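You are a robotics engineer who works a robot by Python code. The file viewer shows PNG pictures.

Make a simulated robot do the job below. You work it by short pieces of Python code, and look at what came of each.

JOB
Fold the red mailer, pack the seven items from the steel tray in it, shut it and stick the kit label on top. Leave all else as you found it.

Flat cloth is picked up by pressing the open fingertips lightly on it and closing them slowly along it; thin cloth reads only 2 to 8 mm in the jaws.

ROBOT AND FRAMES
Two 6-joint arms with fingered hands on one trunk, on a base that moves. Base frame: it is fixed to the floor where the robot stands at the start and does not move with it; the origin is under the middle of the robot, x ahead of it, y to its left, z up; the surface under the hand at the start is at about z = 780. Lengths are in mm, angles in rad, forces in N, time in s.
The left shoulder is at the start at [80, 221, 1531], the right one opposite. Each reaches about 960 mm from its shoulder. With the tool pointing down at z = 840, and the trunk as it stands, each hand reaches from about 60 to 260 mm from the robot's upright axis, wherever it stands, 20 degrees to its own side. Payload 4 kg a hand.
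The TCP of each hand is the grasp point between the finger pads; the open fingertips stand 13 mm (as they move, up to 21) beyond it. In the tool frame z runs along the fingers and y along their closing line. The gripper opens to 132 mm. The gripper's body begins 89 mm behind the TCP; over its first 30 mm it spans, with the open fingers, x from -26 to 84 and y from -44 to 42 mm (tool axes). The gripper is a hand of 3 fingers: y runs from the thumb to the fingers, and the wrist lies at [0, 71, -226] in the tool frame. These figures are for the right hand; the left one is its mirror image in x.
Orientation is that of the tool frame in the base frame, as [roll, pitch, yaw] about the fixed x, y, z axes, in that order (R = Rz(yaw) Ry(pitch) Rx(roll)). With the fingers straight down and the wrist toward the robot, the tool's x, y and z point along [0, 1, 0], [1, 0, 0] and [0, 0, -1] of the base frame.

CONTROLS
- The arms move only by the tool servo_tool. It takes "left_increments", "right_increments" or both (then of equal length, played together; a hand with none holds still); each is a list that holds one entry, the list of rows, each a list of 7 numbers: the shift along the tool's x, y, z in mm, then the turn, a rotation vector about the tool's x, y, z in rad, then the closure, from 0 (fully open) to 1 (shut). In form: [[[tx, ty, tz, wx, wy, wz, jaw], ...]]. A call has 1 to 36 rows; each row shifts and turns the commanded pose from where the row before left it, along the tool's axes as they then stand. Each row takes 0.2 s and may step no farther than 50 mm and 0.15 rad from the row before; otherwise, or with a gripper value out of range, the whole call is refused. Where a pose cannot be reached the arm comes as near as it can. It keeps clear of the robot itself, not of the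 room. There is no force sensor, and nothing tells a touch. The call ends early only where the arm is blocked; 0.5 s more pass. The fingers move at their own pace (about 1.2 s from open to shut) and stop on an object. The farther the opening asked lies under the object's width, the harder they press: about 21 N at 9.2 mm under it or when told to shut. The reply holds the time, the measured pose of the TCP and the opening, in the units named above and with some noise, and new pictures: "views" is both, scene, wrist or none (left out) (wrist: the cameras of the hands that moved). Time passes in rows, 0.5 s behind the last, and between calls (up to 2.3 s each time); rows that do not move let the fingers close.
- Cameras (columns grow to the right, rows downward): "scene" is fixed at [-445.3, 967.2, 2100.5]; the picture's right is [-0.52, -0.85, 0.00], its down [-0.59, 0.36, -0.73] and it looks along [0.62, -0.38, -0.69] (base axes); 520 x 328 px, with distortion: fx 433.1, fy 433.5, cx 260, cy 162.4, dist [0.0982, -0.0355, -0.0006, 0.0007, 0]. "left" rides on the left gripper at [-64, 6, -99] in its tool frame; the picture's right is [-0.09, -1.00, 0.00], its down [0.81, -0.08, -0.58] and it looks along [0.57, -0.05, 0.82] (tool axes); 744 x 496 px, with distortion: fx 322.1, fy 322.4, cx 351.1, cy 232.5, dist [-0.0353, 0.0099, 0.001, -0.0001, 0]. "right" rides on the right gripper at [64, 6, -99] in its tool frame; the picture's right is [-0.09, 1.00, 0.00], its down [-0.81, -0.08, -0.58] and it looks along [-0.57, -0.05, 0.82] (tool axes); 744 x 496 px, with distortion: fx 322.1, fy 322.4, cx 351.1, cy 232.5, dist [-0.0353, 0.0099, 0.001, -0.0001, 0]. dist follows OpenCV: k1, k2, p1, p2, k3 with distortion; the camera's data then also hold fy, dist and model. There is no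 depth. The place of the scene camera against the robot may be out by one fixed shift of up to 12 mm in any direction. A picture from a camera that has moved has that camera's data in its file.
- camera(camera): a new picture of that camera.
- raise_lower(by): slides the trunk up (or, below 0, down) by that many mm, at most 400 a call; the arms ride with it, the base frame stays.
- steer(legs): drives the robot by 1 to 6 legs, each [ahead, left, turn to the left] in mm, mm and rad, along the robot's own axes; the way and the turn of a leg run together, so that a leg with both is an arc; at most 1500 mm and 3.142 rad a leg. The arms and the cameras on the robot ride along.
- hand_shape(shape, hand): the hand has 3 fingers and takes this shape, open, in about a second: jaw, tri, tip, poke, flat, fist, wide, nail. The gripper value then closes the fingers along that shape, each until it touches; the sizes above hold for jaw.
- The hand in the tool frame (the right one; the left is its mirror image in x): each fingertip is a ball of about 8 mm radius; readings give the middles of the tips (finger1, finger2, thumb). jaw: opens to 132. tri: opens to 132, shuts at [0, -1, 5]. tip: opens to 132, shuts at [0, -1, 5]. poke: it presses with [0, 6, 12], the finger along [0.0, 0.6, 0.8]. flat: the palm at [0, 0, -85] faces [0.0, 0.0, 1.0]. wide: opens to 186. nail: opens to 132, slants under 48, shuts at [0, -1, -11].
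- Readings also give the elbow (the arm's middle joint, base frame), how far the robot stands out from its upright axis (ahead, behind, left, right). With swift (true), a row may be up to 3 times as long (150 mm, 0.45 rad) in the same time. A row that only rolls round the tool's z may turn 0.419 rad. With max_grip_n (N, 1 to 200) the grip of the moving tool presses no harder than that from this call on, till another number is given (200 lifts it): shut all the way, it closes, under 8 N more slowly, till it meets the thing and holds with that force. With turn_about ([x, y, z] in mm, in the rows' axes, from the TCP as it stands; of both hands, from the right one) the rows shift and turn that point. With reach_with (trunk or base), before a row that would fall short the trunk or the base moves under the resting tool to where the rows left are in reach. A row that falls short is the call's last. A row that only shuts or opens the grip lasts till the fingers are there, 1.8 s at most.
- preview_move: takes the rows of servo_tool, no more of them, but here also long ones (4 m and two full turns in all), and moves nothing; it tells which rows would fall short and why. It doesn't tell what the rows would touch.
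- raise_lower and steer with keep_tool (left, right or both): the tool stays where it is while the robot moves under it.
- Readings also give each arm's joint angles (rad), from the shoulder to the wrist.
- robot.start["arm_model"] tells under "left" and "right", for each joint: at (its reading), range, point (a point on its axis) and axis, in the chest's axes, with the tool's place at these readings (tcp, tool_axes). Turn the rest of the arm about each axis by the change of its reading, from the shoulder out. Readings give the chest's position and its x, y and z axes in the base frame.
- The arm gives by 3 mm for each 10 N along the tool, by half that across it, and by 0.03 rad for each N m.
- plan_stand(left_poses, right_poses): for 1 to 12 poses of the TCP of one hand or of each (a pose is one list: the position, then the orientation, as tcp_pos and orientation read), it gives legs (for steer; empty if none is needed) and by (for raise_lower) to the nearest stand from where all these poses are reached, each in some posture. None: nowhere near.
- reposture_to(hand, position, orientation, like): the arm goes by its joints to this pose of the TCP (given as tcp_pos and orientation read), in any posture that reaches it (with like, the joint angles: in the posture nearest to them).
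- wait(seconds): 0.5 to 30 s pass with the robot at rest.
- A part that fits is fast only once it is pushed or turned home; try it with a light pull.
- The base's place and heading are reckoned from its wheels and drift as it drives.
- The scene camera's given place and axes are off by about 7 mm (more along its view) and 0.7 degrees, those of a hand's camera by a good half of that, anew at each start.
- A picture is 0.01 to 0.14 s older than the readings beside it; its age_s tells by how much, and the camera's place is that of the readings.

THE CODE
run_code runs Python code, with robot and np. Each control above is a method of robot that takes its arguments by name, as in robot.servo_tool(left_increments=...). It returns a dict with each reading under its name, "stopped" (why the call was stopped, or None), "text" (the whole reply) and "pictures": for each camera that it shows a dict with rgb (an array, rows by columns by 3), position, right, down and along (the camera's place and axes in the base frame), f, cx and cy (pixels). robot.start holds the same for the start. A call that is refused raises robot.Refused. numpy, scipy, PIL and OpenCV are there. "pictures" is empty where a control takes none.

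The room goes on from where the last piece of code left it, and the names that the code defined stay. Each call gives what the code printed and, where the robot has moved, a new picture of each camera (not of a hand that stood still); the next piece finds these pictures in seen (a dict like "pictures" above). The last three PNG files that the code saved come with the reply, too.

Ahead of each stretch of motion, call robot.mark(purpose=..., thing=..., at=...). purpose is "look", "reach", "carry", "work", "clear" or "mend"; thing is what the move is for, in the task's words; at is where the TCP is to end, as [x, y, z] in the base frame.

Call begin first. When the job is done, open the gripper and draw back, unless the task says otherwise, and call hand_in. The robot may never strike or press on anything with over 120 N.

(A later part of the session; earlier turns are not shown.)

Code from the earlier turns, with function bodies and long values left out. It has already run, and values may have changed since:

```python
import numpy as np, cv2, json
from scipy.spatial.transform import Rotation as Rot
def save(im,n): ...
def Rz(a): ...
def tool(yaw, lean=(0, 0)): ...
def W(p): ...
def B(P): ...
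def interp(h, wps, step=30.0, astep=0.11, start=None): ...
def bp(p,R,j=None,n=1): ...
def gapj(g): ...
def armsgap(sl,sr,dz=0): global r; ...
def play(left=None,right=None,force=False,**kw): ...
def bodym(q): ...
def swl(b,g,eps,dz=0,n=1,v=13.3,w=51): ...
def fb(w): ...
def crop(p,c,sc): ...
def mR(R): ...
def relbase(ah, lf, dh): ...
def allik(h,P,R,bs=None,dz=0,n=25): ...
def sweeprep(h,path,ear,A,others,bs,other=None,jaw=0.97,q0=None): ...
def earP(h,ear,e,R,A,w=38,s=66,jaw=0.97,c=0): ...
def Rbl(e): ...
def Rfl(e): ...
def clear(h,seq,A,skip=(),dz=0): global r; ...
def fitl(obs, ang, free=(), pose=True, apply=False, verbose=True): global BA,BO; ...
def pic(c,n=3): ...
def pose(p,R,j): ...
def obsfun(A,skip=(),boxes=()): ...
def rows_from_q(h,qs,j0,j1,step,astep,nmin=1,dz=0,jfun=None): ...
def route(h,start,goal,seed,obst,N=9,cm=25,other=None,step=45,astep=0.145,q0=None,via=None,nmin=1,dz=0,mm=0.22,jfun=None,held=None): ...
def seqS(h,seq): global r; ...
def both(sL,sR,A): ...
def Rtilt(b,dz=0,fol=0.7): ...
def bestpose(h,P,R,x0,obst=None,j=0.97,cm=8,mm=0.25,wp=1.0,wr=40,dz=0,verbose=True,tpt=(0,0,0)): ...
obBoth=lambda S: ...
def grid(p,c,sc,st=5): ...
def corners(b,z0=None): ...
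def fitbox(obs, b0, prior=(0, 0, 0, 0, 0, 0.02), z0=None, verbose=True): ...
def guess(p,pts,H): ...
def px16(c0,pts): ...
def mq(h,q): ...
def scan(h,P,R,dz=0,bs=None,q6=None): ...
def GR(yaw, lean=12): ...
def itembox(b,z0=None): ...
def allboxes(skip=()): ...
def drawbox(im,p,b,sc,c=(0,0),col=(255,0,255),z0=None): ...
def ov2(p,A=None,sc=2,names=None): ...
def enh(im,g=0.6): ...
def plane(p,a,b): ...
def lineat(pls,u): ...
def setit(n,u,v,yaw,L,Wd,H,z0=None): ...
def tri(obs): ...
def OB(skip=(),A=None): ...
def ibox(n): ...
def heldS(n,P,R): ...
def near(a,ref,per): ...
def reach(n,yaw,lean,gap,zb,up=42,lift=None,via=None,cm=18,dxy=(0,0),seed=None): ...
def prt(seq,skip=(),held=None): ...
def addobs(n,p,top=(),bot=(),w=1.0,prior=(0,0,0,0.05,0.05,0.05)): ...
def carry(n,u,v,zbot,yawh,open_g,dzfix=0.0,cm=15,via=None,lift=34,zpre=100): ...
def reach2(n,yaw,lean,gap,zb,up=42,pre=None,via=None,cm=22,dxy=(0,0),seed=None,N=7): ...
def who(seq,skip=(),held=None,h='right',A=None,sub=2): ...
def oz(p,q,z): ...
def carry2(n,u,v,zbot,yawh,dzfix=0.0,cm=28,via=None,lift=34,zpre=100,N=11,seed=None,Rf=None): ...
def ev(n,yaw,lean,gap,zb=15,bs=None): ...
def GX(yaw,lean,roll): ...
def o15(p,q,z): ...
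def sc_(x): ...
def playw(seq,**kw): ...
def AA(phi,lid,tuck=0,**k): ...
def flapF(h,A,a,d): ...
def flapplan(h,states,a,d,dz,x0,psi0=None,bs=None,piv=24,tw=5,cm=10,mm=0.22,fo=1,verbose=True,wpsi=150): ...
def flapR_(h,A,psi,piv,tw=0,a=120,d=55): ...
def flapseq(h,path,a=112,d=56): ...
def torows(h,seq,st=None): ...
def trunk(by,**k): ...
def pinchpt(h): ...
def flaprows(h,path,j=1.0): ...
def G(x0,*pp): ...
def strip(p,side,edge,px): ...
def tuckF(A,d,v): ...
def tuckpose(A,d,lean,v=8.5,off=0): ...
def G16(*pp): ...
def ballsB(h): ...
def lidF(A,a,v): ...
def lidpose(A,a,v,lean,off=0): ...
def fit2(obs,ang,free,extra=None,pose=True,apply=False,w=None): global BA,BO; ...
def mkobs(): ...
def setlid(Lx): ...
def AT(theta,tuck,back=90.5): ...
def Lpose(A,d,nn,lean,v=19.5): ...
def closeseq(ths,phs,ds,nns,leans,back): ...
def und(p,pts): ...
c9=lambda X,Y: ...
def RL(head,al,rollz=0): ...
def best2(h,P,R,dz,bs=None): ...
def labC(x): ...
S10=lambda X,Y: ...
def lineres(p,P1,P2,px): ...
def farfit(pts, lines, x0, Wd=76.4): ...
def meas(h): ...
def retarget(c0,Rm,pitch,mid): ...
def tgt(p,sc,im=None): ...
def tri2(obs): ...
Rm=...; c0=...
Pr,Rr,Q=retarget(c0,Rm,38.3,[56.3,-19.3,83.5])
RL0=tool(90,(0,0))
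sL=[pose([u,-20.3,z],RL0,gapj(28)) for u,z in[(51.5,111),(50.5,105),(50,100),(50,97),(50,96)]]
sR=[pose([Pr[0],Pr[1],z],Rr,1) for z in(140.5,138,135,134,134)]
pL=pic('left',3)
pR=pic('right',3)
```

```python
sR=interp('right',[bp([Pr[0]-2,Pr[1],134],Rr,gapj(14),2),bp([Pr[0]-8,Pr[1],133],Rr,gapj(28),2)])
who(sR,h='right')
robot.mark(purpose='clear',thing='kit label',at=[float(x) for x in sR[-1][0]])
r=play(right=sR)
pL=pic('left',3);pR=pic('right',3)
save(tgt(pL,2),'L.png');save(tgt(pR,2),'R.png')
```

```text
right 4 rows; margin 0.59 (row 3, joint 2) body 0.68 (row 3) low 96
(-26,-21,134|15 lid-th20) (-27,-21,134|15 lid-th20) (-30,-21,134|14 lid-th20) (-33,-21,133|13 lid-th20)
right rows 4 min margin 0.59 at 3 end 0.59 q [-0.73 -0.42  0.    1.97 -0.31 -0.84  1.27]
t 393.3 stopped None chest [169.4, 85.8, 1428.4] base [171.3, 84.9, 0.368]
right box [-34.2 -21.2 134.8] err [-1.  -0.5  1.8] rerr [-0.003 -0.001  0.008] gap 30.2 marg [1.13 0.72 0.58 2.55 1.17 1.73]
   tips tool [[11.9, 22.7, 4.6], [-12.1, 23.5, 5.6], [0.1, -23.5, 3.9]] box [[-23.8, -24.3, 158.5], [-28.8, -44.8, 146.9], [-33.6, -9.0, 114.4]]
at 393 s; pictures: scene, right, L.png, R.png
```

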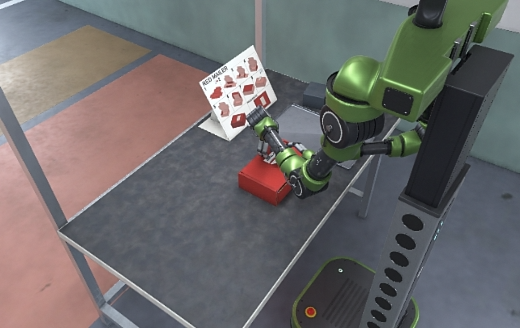

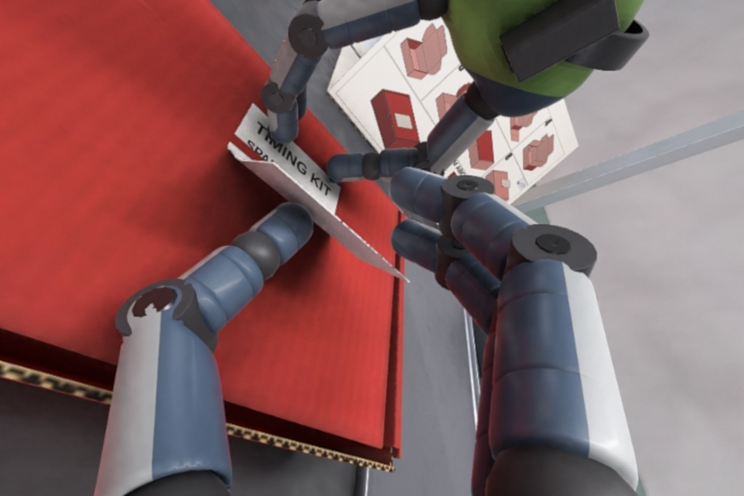

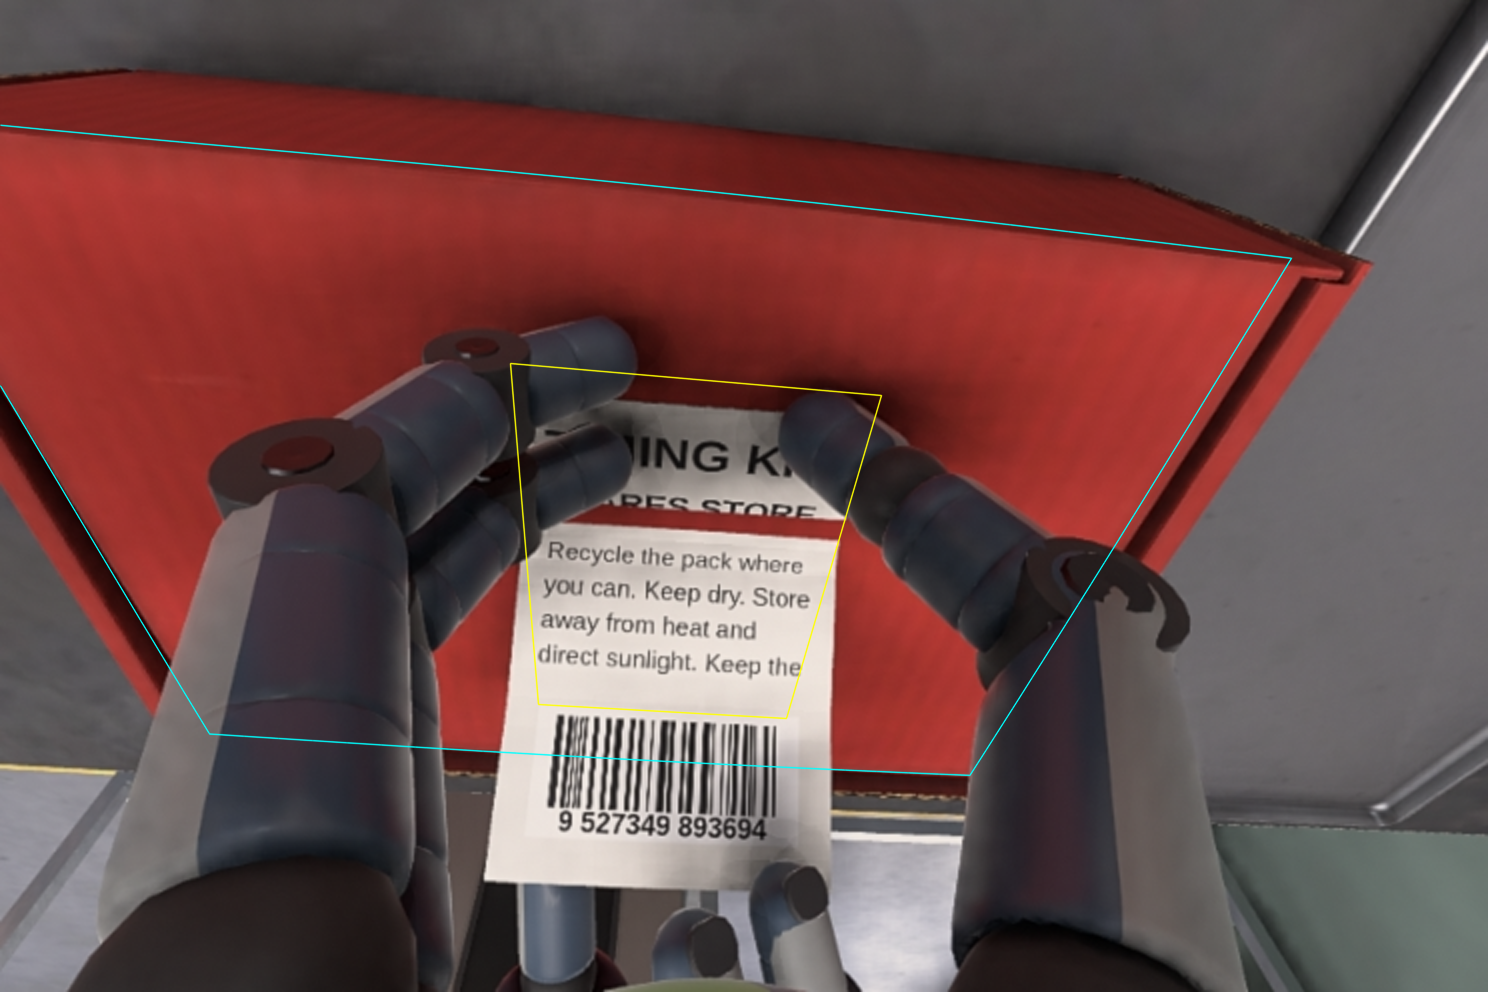

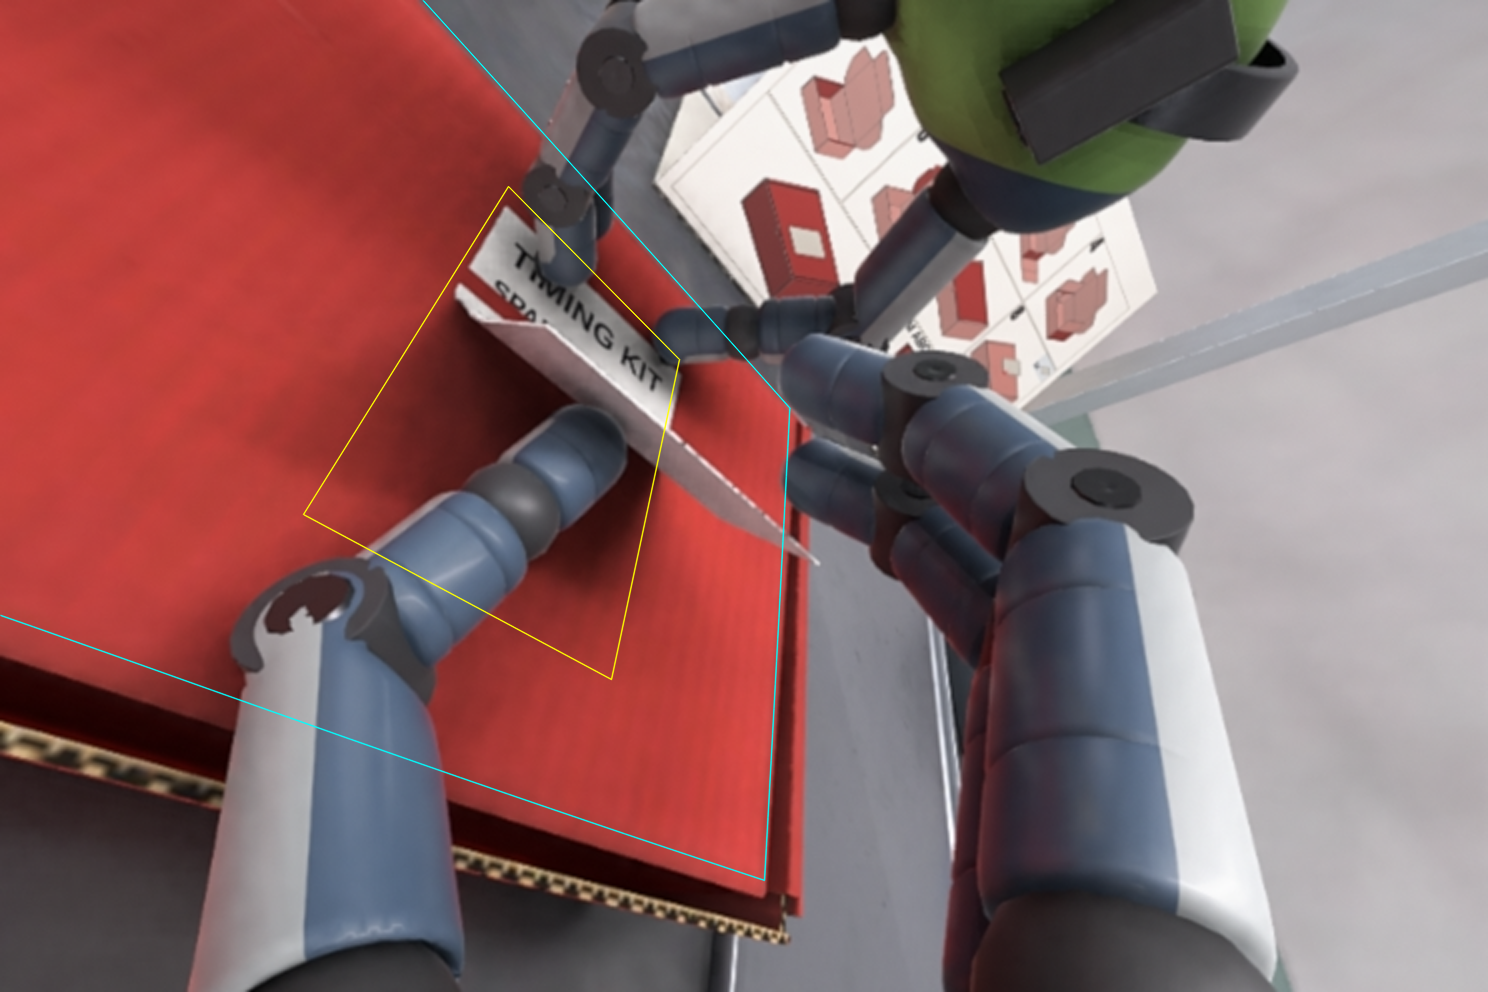

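```python
sR=interp('right',[bp([-55,Pr[1],130],Rr,gapj(34),2),bp([-85,Pr[1],129],Rr,gapj(40),3),bp([-112,Pr[1]-3,134],Rr,gapj(44),2)])
who(sR,h='right')
robot.mark(purpose='clear',thing='kit label',at=[float(x) for x in sR[-1][0]])
r=play(right=sR)
pL=pic('left',3);pR=pic('right',3)
save(tgt(pL,2),'L.png');save(tgt(pR,2),'R.png')
```

```text
right 7 rows; margin 0.50 (row 6, joint 2) body 0.53 (row 6) low 91
(-44,-21,132|11 tuck-th20) (-55,-21,130|9 front-th20) (-65,-21,130|9 front-th20) (-75,-21,129|9 front-th11) (-85,-21,129|9 front-th10) (-98,-22,132|11 front-th10) (-112,-24,134|13 front-th00)
right rows 7 min margin 0.50 at 6 end 0.50 q [-1.02 -0.57  0.    2.06 -0.54 -0.9   1.64]
t 395.2 stopped None chest [170.4, 85.4, 1429.8] base [171.4, 84.9, 0.368]
right box [-112.8  -25.3  135.8] err [-0.8 -1.5  1.8] rerr [-0.004 -0.001  0.008] gap 43.1 marg [0.83 0.57 0.49 2.32 1.1  1.35]
   tips tool [[11.3, 30.5, 4.9], [-12.1, 30.3, 4.5], [-0.5, -31.2, 4.0]] box [[-101.2, -33.1, 165.6], [-107.5, -52.3, 153.8], [-113.2, -9.4, 108.7]]
at 395 s; pictures: scene, right, L.png, R.png
```

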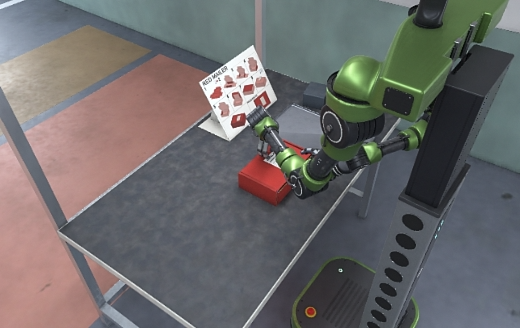

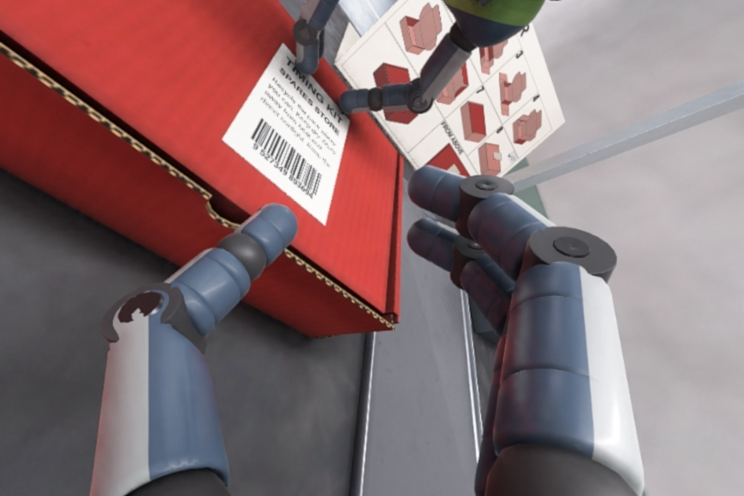

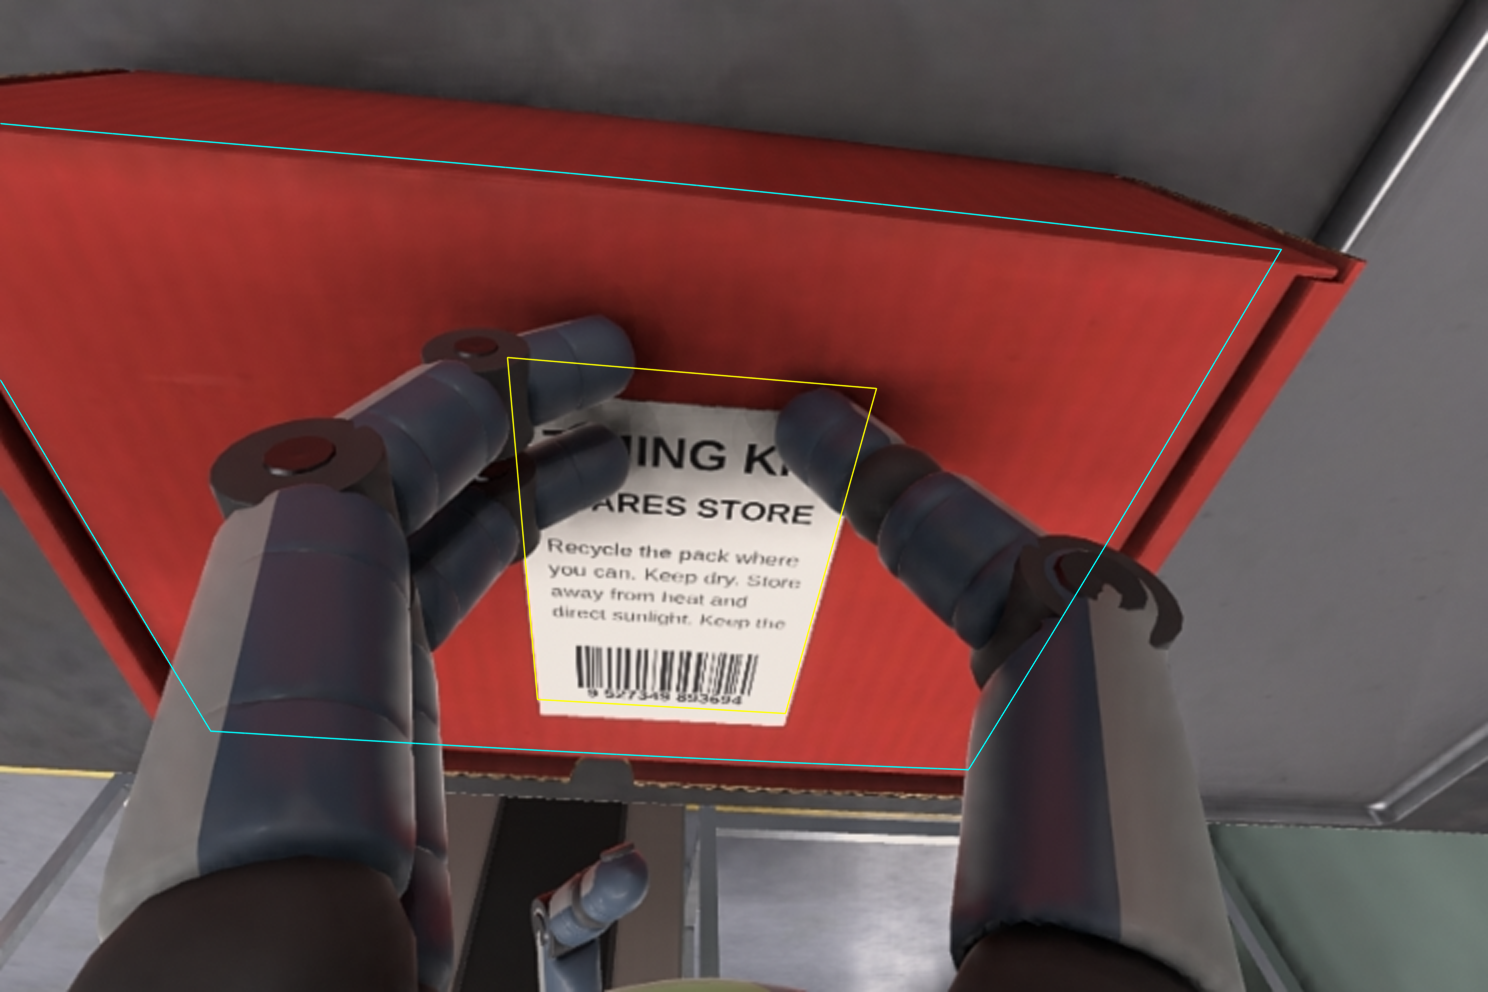

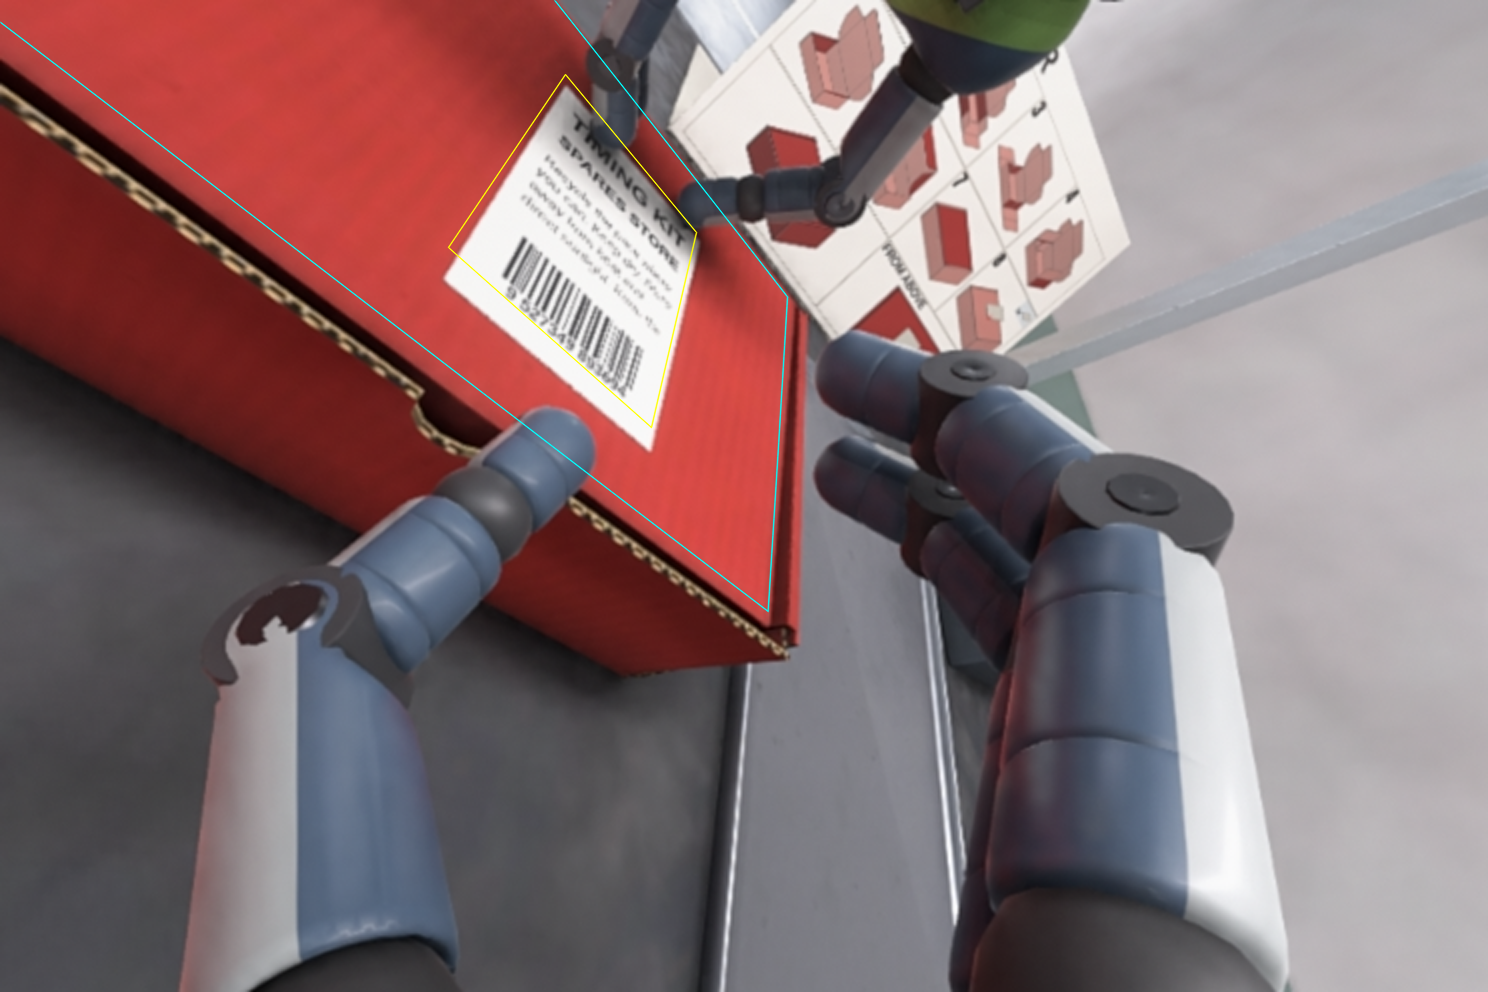

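```python
print([oz(pL,q,83.5) for q in[(540,714),(785,726),(625,400),(780,410)]],[oz(pR,q,83.5) for q in[(444,277),(651,451),(567,88)]])
print(tri2([(pL,(540,714)),(pR,(444,277))]),tri2([(pL,(785,726)),(pR,(651,451))]))
for g in [(-140,-90,175),(-135,-130,190),(-120,-170,200),(-130,-150,210)]:
    sR=interp('right',[bp(g,Rr,0,5)]);who(sR,h='right')
    print(armsgap([pose([-52,-21,98],RL0,gapj(28))],sR).round())
sL=interp('left',[bp([36,-21,99.5],RL0,gapj(26),2),bp([-50,-21,98],RL0,gapj(26),8)]);who(sL,h='left')
```

```text
[array([-64.5,  18.2,  83.5]), array([-64.1, -58.6,  83.5]), array([48.6, -5.4, 83.5]), array([ 49.2, -38.3,  83.5])] [array([-67.8,  15.9,  83.5]), array([-66.8, -59.2,  83.5]), array([49.1, 15.8, 83.5])]
(array([-66.5,  16.6,  82.5]), array([ 3. ,  0.6, -1.4, -1.6])) (array([-65.9, -59.4,  82.5]), array([ 0.6,  0.4, -0.7, -0.3]))
right 5 rows; margin 0.30 (row 4, joint 2) body 0.31 (row 4) low 98
(-118,-37,142|17 front-th00) (-123,-50,150|19 front-th00) (-129,-63,159|24 front-th00) (-134,-77,167|31 front-th00) (-140,-90,175|40 front-th00)
[21. 24. 37. 56. 73.]
right 5 rows; margin 0.24 (row 4, joint 2) body 0.24 (row 4) low 101
(-117,-45,145|19 front-th00) (-121,-66,156|22 front-th00) (-126,-87,168|29 front-th00) (-130,-109,179|37 front-th00) (-135,-130,190|46 front-th00)
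[20. 31. 50. 59. 71.]
right 6 rows; margin 0.21 (row 5, joint 2) body 0.13 (row 5) low 102
(-113,-48,145|19 front-th00) (-115,-72,156|22 front-th00) (-116,-97,167|27 front-th00) (-117,-121,178|33 front-th00) (-119,-146,189|40 front-th00) (-120,-170,200|47 front-th00)
[20. 31. 40. 48. 61. 78.]
right 5 rows; margin 0.18 (row 4, joint 2) body 0.23 (row 4) low 105
(-116,-49,149|23 front-th00) (-119,-74,164|27 front-th00) (-123,-99,180|37 front-th00) (-126,-125,195|47 front-th00) (-130,-150,210|58 front-th00)
[19. 35. 46. 58. 74.]
left 10 rows; margin 0.59 (row 4, joint 4) body 1.18 (row 9) low 79
(43,-21,98|-4 lid-f100) (36,-21,100|-3 lid-f100) (25,-21,99|-2 lid-f100) (14,-21,99|-2 lid-f100) (4,-21,99|-2 lid-f100) (-7,-21,99|-2 lid-f100) (-18,-21,99|-2 lid-f100) (-28,-21,98|-3 lid-f100) (-39,-21,98|-3 lid-f100) (-50,-21,98|-3 lid-f100)
at 395 s; pictures: none, as the robot has not moved
```

```python
for g,yaw in [((-120,-65,165),0),((-115,-70,170),0),((-110,-85,180),0),((-115,-85,180),15),((-115,-85,180),-15),((-100,-110,190),0),((-100,-110,190),15),((-90,-120,200),20)]:
    Rg=Rz(np.radians(yaw))@Rr
    sR=interp('right',[bp(g,Rg,0,5)]);print(g,yaw);who(sR,h='right')
    print(armsgap([pose([-52,-21,98],RL0,gapj(28))],sR).round())
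```

```text
(-120, -65, 165) 0
right 5 rows; margin 0.36 (row 4, joint 2) body 0.41 (row 4) low 94
(-114,-32,140|14 front-th00) (-115,-40,146|14 front-th00) (-117,-48,153|14 front-th00) (-118,-57,159|16 front-th00) (-120,-65,165|20 front-th00)
[18. 15. 19. 29. 43.]
(-115, -70, 170) 0
right 5 rows; margin 0.35 (row 4, joint 2) body 0.40 (row 4) low 97
(-113,-33,141|14 front-th00) (-113,-42,148|14 front-th00) (-114,-51,156|15 front-th00) (-114,-61,163|17 front-th00) (-115,-70,170|20 front-th00)
[17. 13. 18. 30. 44.]
(-110, -85, 180) 0
right 5 rows; margin 0.31 (row 4, joint 2) body 0.38 (row 4) low 99
(-112,-36,143|16 front-th00) (-111,-48,152|17 front-th00) (-111,-60,162|19 front-th00) (-110,-73,171|22 front-th00) (-110,-85,180|26 front-th00)
[15. 13. 22. 39. 44.]
(-115, -85, 180) 15
right 5 rows; margin 0.29 (row 4, joint 2) body 0.32 (row 4) low 99
(-113,-36,143|16 front-th00) (-113,-48,152|18 front-th00) (-114,-60,162|21 front-th00) (-114,-73,171|26 front-th00) (-115,-85,180|33 front-th00)
[15. 12. 19. 34. 49.]
(-115, -85, 180) -15
right 5 rows; margin 0.36 (row 4, joint 2) body 0.50 (row 4) low 99
(-113,-36,143|16 front-th00) (-113,-48,152|17 front-th00) (-114,-60,162|19 front-th00) (-114,-73,171|22 front-th00) (-115,-85,180|25 front-th00)
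[17. 17. 29. 38. 38.]
(-100, -110, 190) 0
right 5 rows; margin 0.27 (row 4, joint 2) body 0.36 (row 4) low 101
(-110,-41,145|18 front-th00) (-107,-58,156|20 front-th00) (-105,-75,168|24 front-th00) (-102,-93,179|28 front-th00) (-100,-110,190|33 front-th00)
[14. 16. 30. 30. 33.]
(-100, -110, 190) 15
right 5 rows; margin 0.27 (row 4, joint 2) body 0.35 (row 3) low 101
(-110,-41,145|18 front-th00) (-107,-58,156|20 front-th00) (-105,-75,168|24 front-th00) (-102,-93,179|29 front-th00) (-100,-110,190|35 front-th00)
[13. 13. 27. 37. 43.]
(-90, -120, 200) 20
right 5 rows; margin 0.26 (row 4, joint 2) body -0.01 (row 4) low 103
(-108,-43,147|20 front-th00) (-103,-62,160|23 front-th00) (-99,-81,174|29 front-th00) (-94,-101,187|35 front-th00) (-90,-120,200|42 front-th00)
[11. 12. 29. 31. 38.]
at 395 s; pictures: none, as the robot has not moved
```

```python
Rg=Rz(np.radians(-15))@Rr
sR=interp('right',[bp((-122,-80,180),Rg,0,6)]);sR+=[sR[-1]]*5
sL=interp('left',[bp([36,-22,99.5],RL0,gapj(28),2),bp([24,-22,98],RL0,gapj(28),1),bp([-50,-22,97.5],RL0,gapj(28),7),bp([-50,-22,96],RL0,gapj(28),1)])
who(sR,h='right');print(armsgap(sL,sR).round())
robot.mark(purpose='work',thing='kit label',at=[float(x) for x in sL[-1][0]])
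r=play(left=sL,right=sR)
pL=pic('left',3);pR=pic('right',3)
save(tgt(pL,2),'L.png');save(tgt(pR,2),'R.png')
```

```text
right 11 rows; margin 0.36 (row 5, joint 2) body 0.50 (row 5) low 99
(-114,-33,142|16 front-th00) (-115,-42,149|17 front-th00) (-117,-52,157|19 front-th00) (-119,-61,165|21 front-th00) (-120,-71,172|24 front-th00) (-122,-80,180|27 front-th00) (-122,-80,180|29 front-th00) (-122,-80,180|29 front-th00) (-122,-80,180|29 front-th00) (-122,-80,180|29 front-th00) (-122,-80,180|29 front-th00)
[90. 86. 81. 78. 76. 72. 68. 66. 59. 48. 48.]
left rows 11 min margin 0.59 at 4 end 0.61 q [-0.54  0.08  0.    1.72  0.58 -1.4   2.18]
right rows 11 min margin 0.36 at 5 end 0.36 q [-1.04 -0.6   0.    2.21 -0.63 -1.16  1.84]
t 397.7 stopped None chest [170.8, 85.6, 1429.8] base [171.3, 84.9, 0.368]
left box [-48.6 -21.   97.9] err [1.4 1.  1.9] rerr [-0.005 -0.005  0.001] gap 27.9 marg [1.33 1.22 0.82 2.29 0.61 0.82]
   tips tool [[-11.4, 22.2, 4.8], [12.0, 22.1, 5.7], [-0.7, -23.7, 4.0]] box [[-37.2, 1.1, 93.0], [-60.6, 1.0, 92.0], [-47.9, -44.8, 94.1]]
right box [-123.5  -80.6  181.6] err [-1.5 -0.6  1.6] rerr [-0.004  0.004  0.002] gap 132.2 marg [0.81 0.54 0.34 2.22 0.83 1.15]
   tips tool [[11.8, 73.8, 5.6], [-11.8, 75.1, 5.2], [-0.1, -75.9, 4.1]] box [[-114.0, -115.4, 247.3], [-125.3, -133.2, 236.7], [-118.9, -39.9, 117.6]]
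at 398 s; pictures: scene, right, left, L.png, R.png
```

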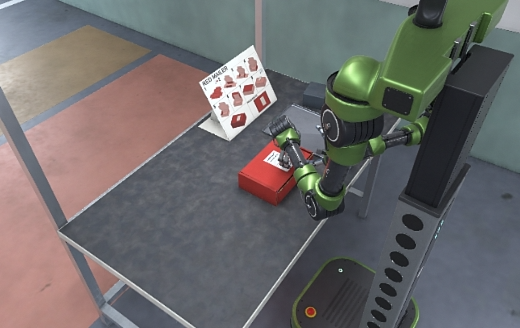

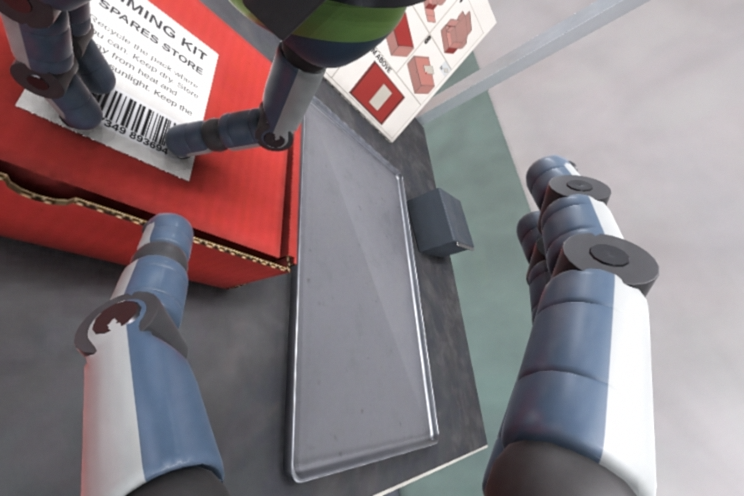

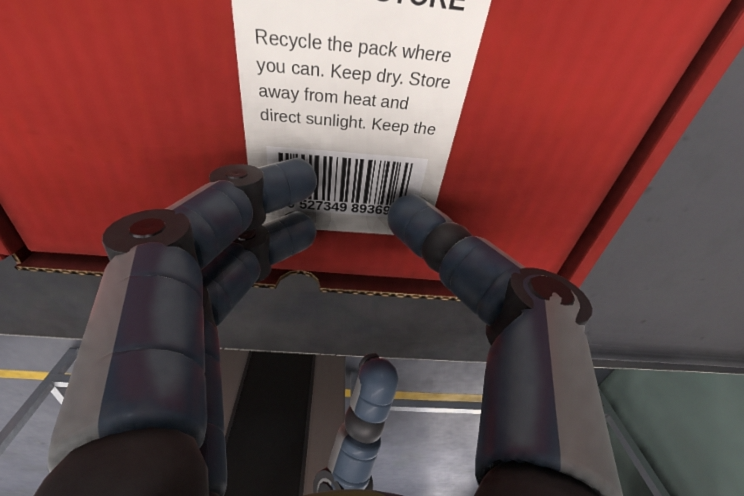

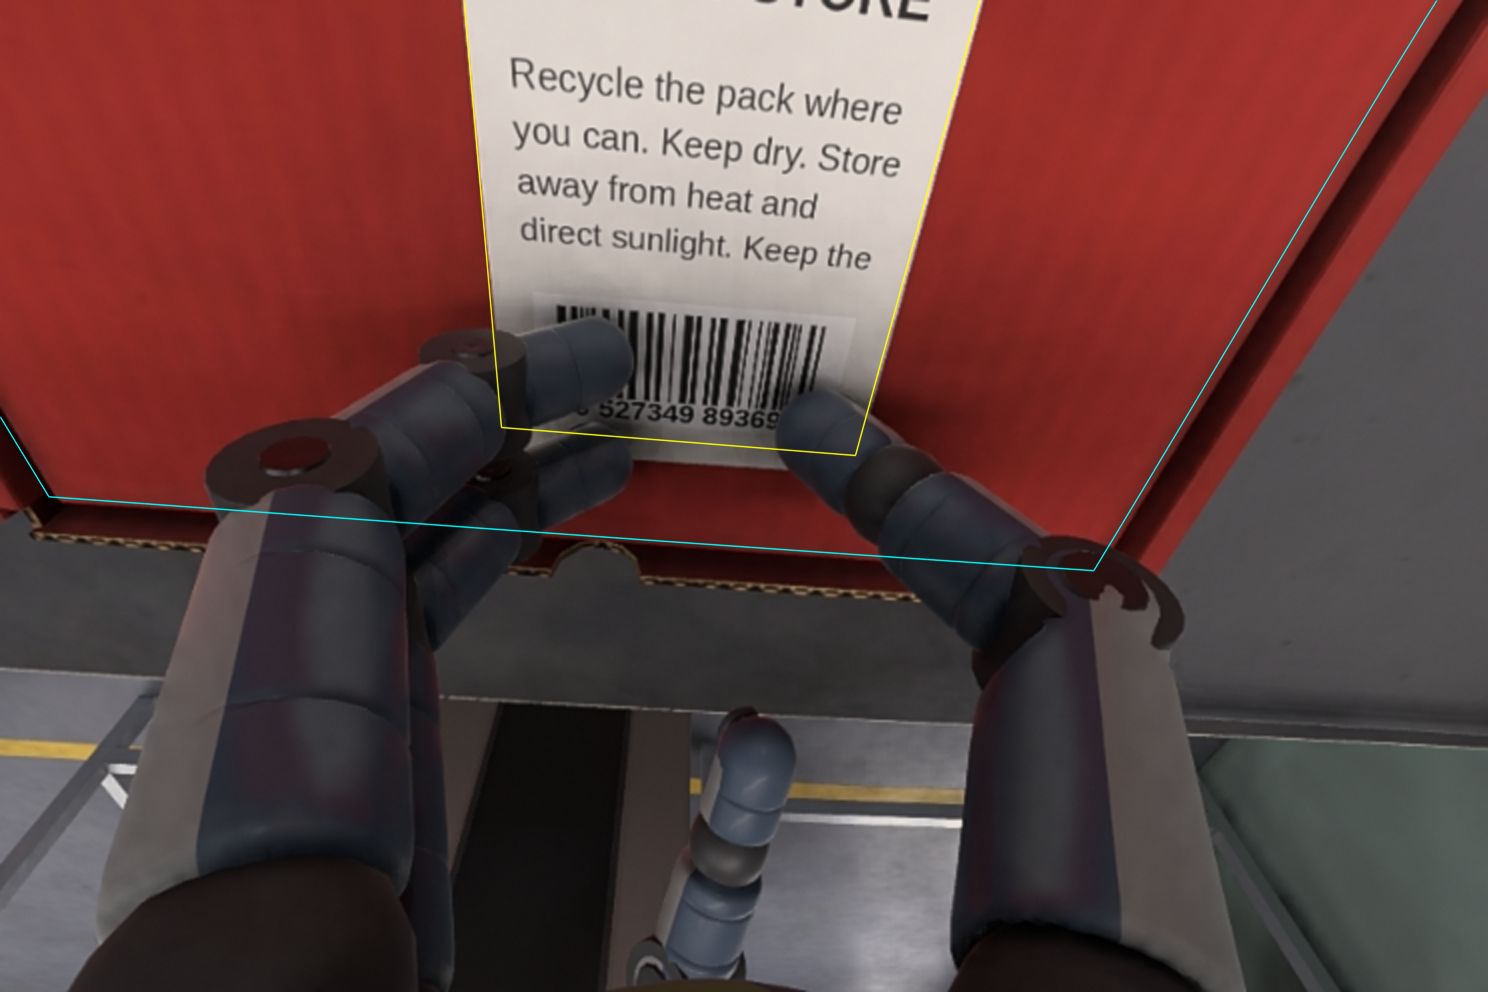

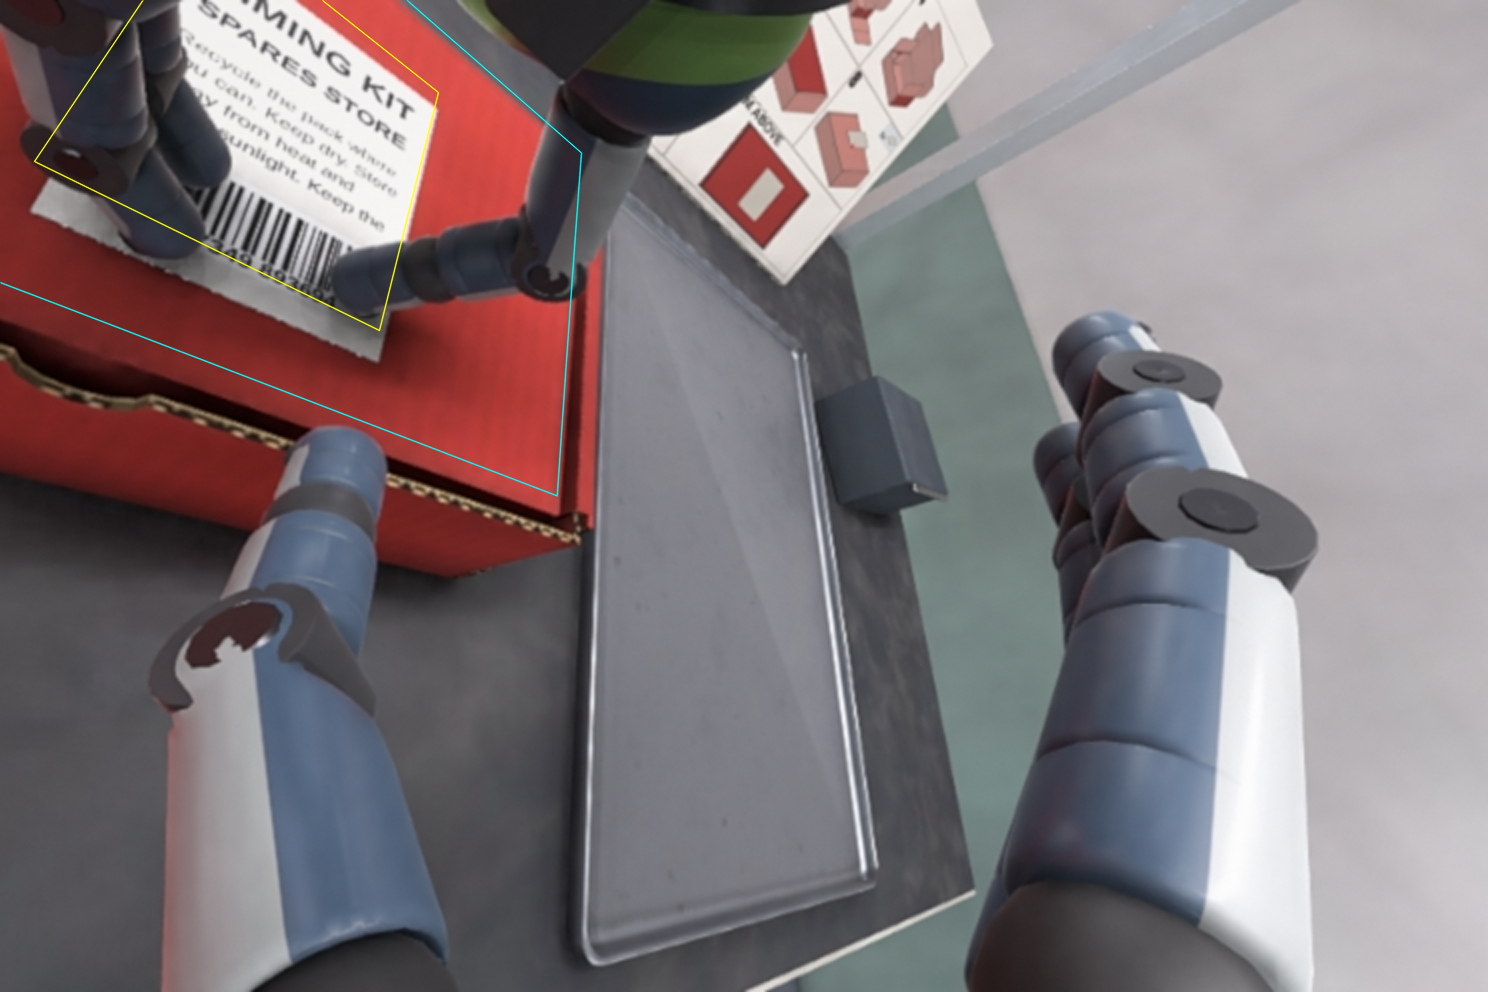

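```python
R1=tool(90,(0,1.2))
sL=interp('left',[bp([-52,-21.7,94.5],R1,gapj(42),2),bp([37,-21.7,95.5],R1,gapj(42),9)])
robot.mark(purpose='work',thing='kit label',at=[float(x) for x in sL[-1][0]])
r=play(left=sL)
pL=pic('left',3);pR=pic('right',3)
save(tgt(pL,2),'L.png');save(tgt(pR,2),'R.png')
```

```text
left rows 11 min margin 0.59 at 6 end 0.60 q [-0.45  0.29  0.    1.46  0.59 -1.41  2.07]
t 400.4 stopped None chest [169.3, 83.9, 1429.1] base [171.3, 84.9, 0.368]
left box [ 34.  -22.3  98.3] err [-3.  -0.6  2.8] rerr [-0.013 -0.007 -0.012] gap 42.5 marg [1.42 1.42 1.08 2.26 0.59 0.93]
   tips tool [[-11.8, 29.7, 5.6], [11.8, 29.0, 5.3], [0.5, -30.8, 4.6]] box [[46.2, 7.3, 92.9], [22.6, 6.9, 93.2], [33.2, -53.0, 93.5]]
at 400 s; pictures: scene, left, L.png, R.png
```

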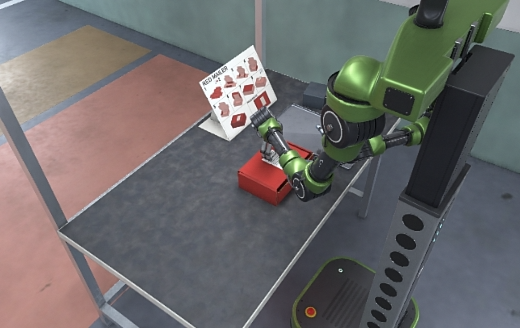

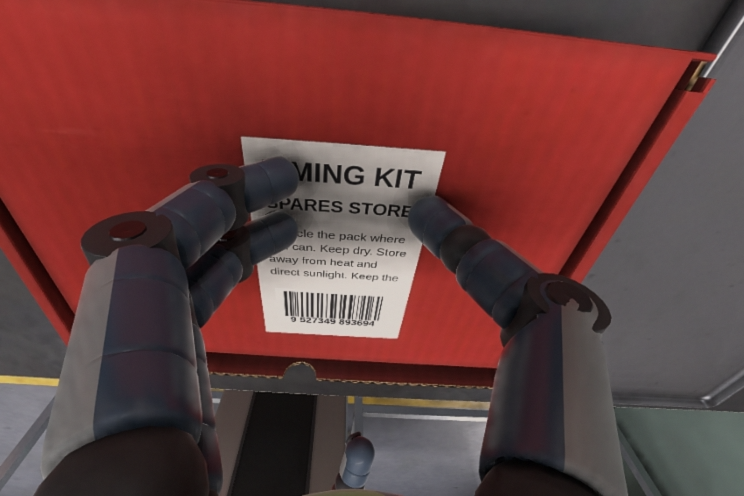

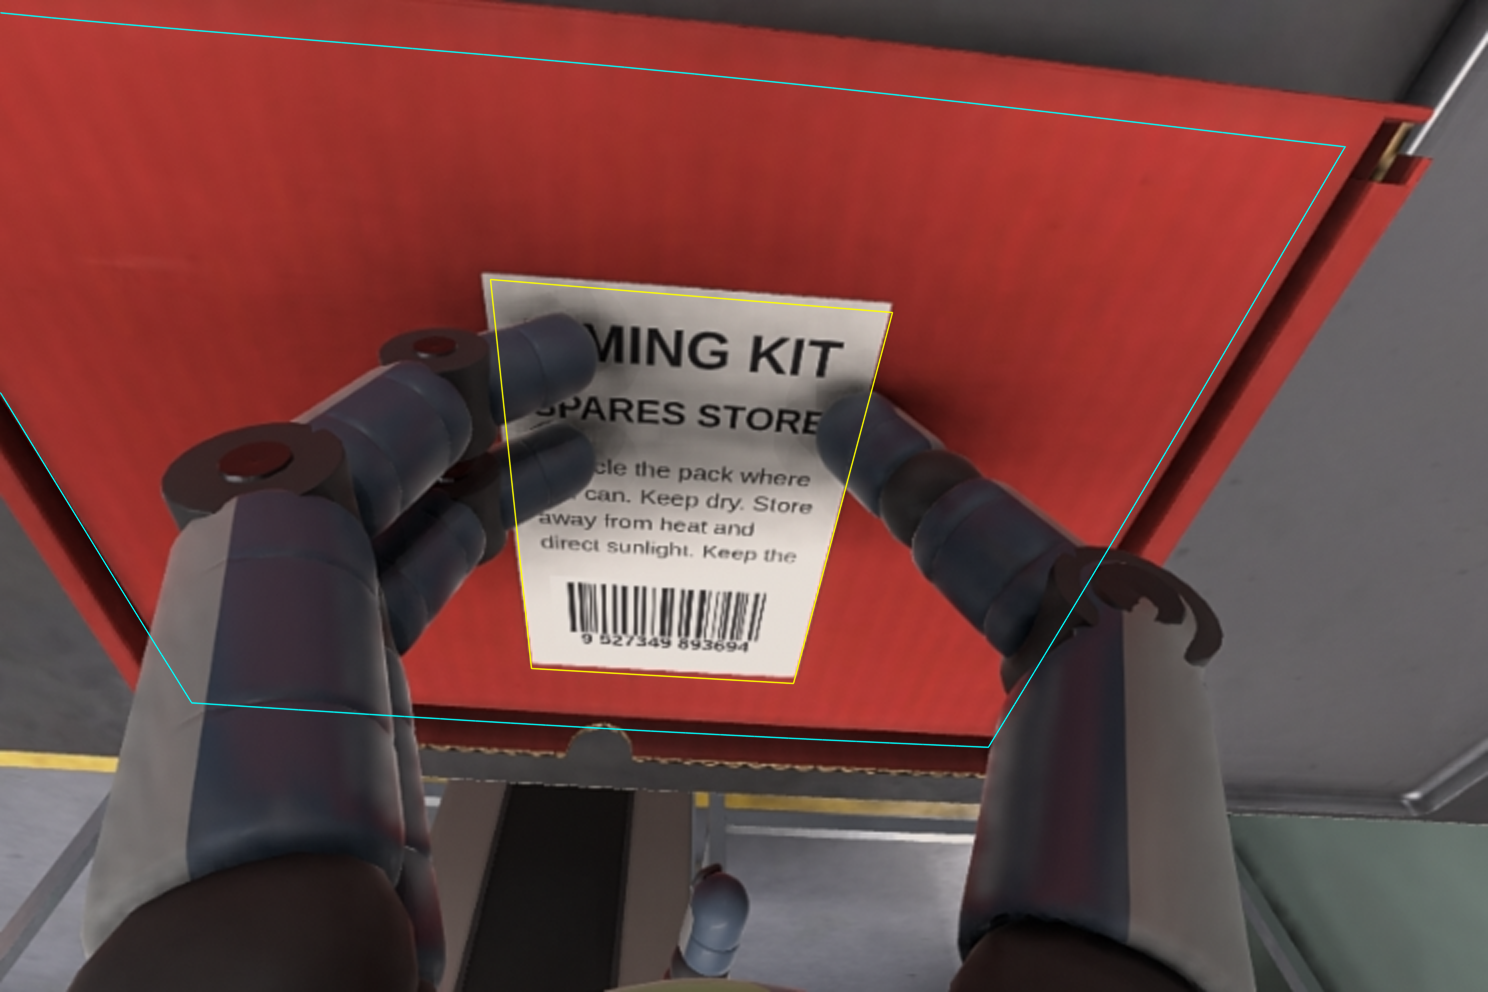

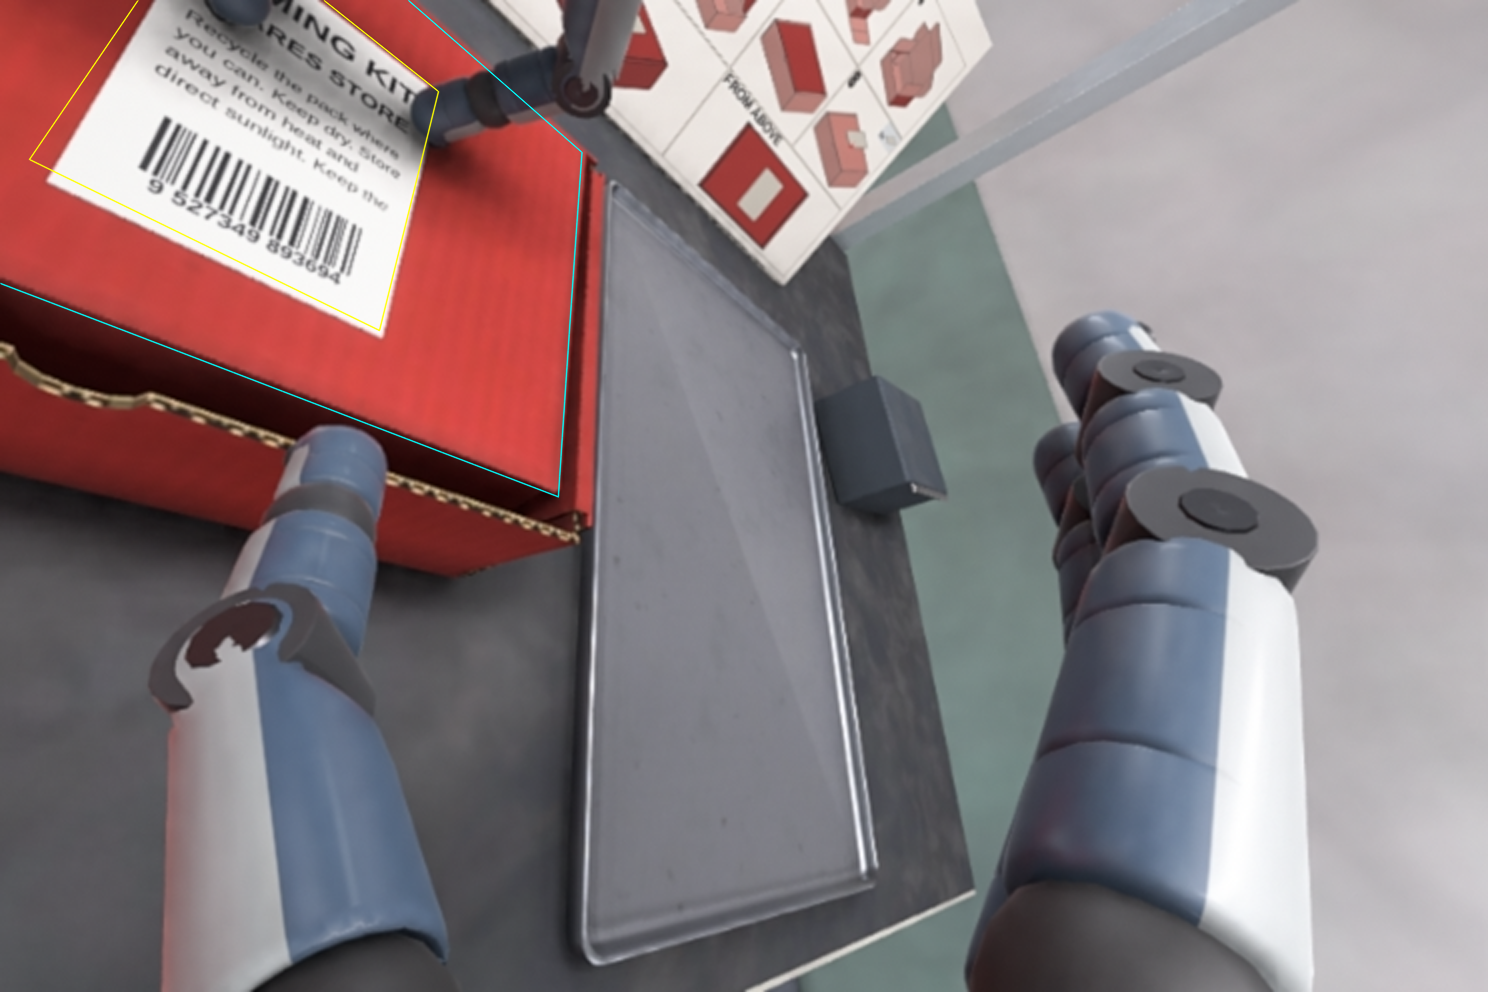

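```python
R2=tool(90,(0,0.6))
sL=interp('left',[bp([39,-21.7,99.5],R2,gapj(8),2),bp([32,-21.7,95.5],R2,gapj(8),1),bp([-51,-21.7,94],R2,gapj(8),8)])
robot.mark(purpose='work',thing='kit label',at=[float(x) for x in sL[-1][0]])
r=play(left=sL)
pL=pic('left',3);pR=pic('right',3)
save(tgt(pL,2),'L.png');save(tgt(pR,2),'R.png')
```

```text
left rows 11 min margin 0.59 at 1 end 0.60 q [-0.54  0.08  0.    1.72  0.57 -1.4   2.18]
t 403.3 stopped None chest [171.0, 84.9, 1429.9] base [171.3, 84.9, 0.368]
left box [-51.5 -19.6  93.5] err [-0.5  2.1 -0.5] rerr [-0.003 -0.001 -0.001] gap 18.2 marg [1.32 1.22 0.83 2.3  0.61 0.82]
   tips tool [[-12.2, 5.7, -0.5], [11.3, 4.8, 0.0], [-0.7, -8.0, -1.6]] box [[-39.3, -14.0, 94.0], [-62.8, -14.8, 93.5], [-50.8, -27.7, 95.0]]
at 403 s; pictures: scene, left, L.png, R.png
```

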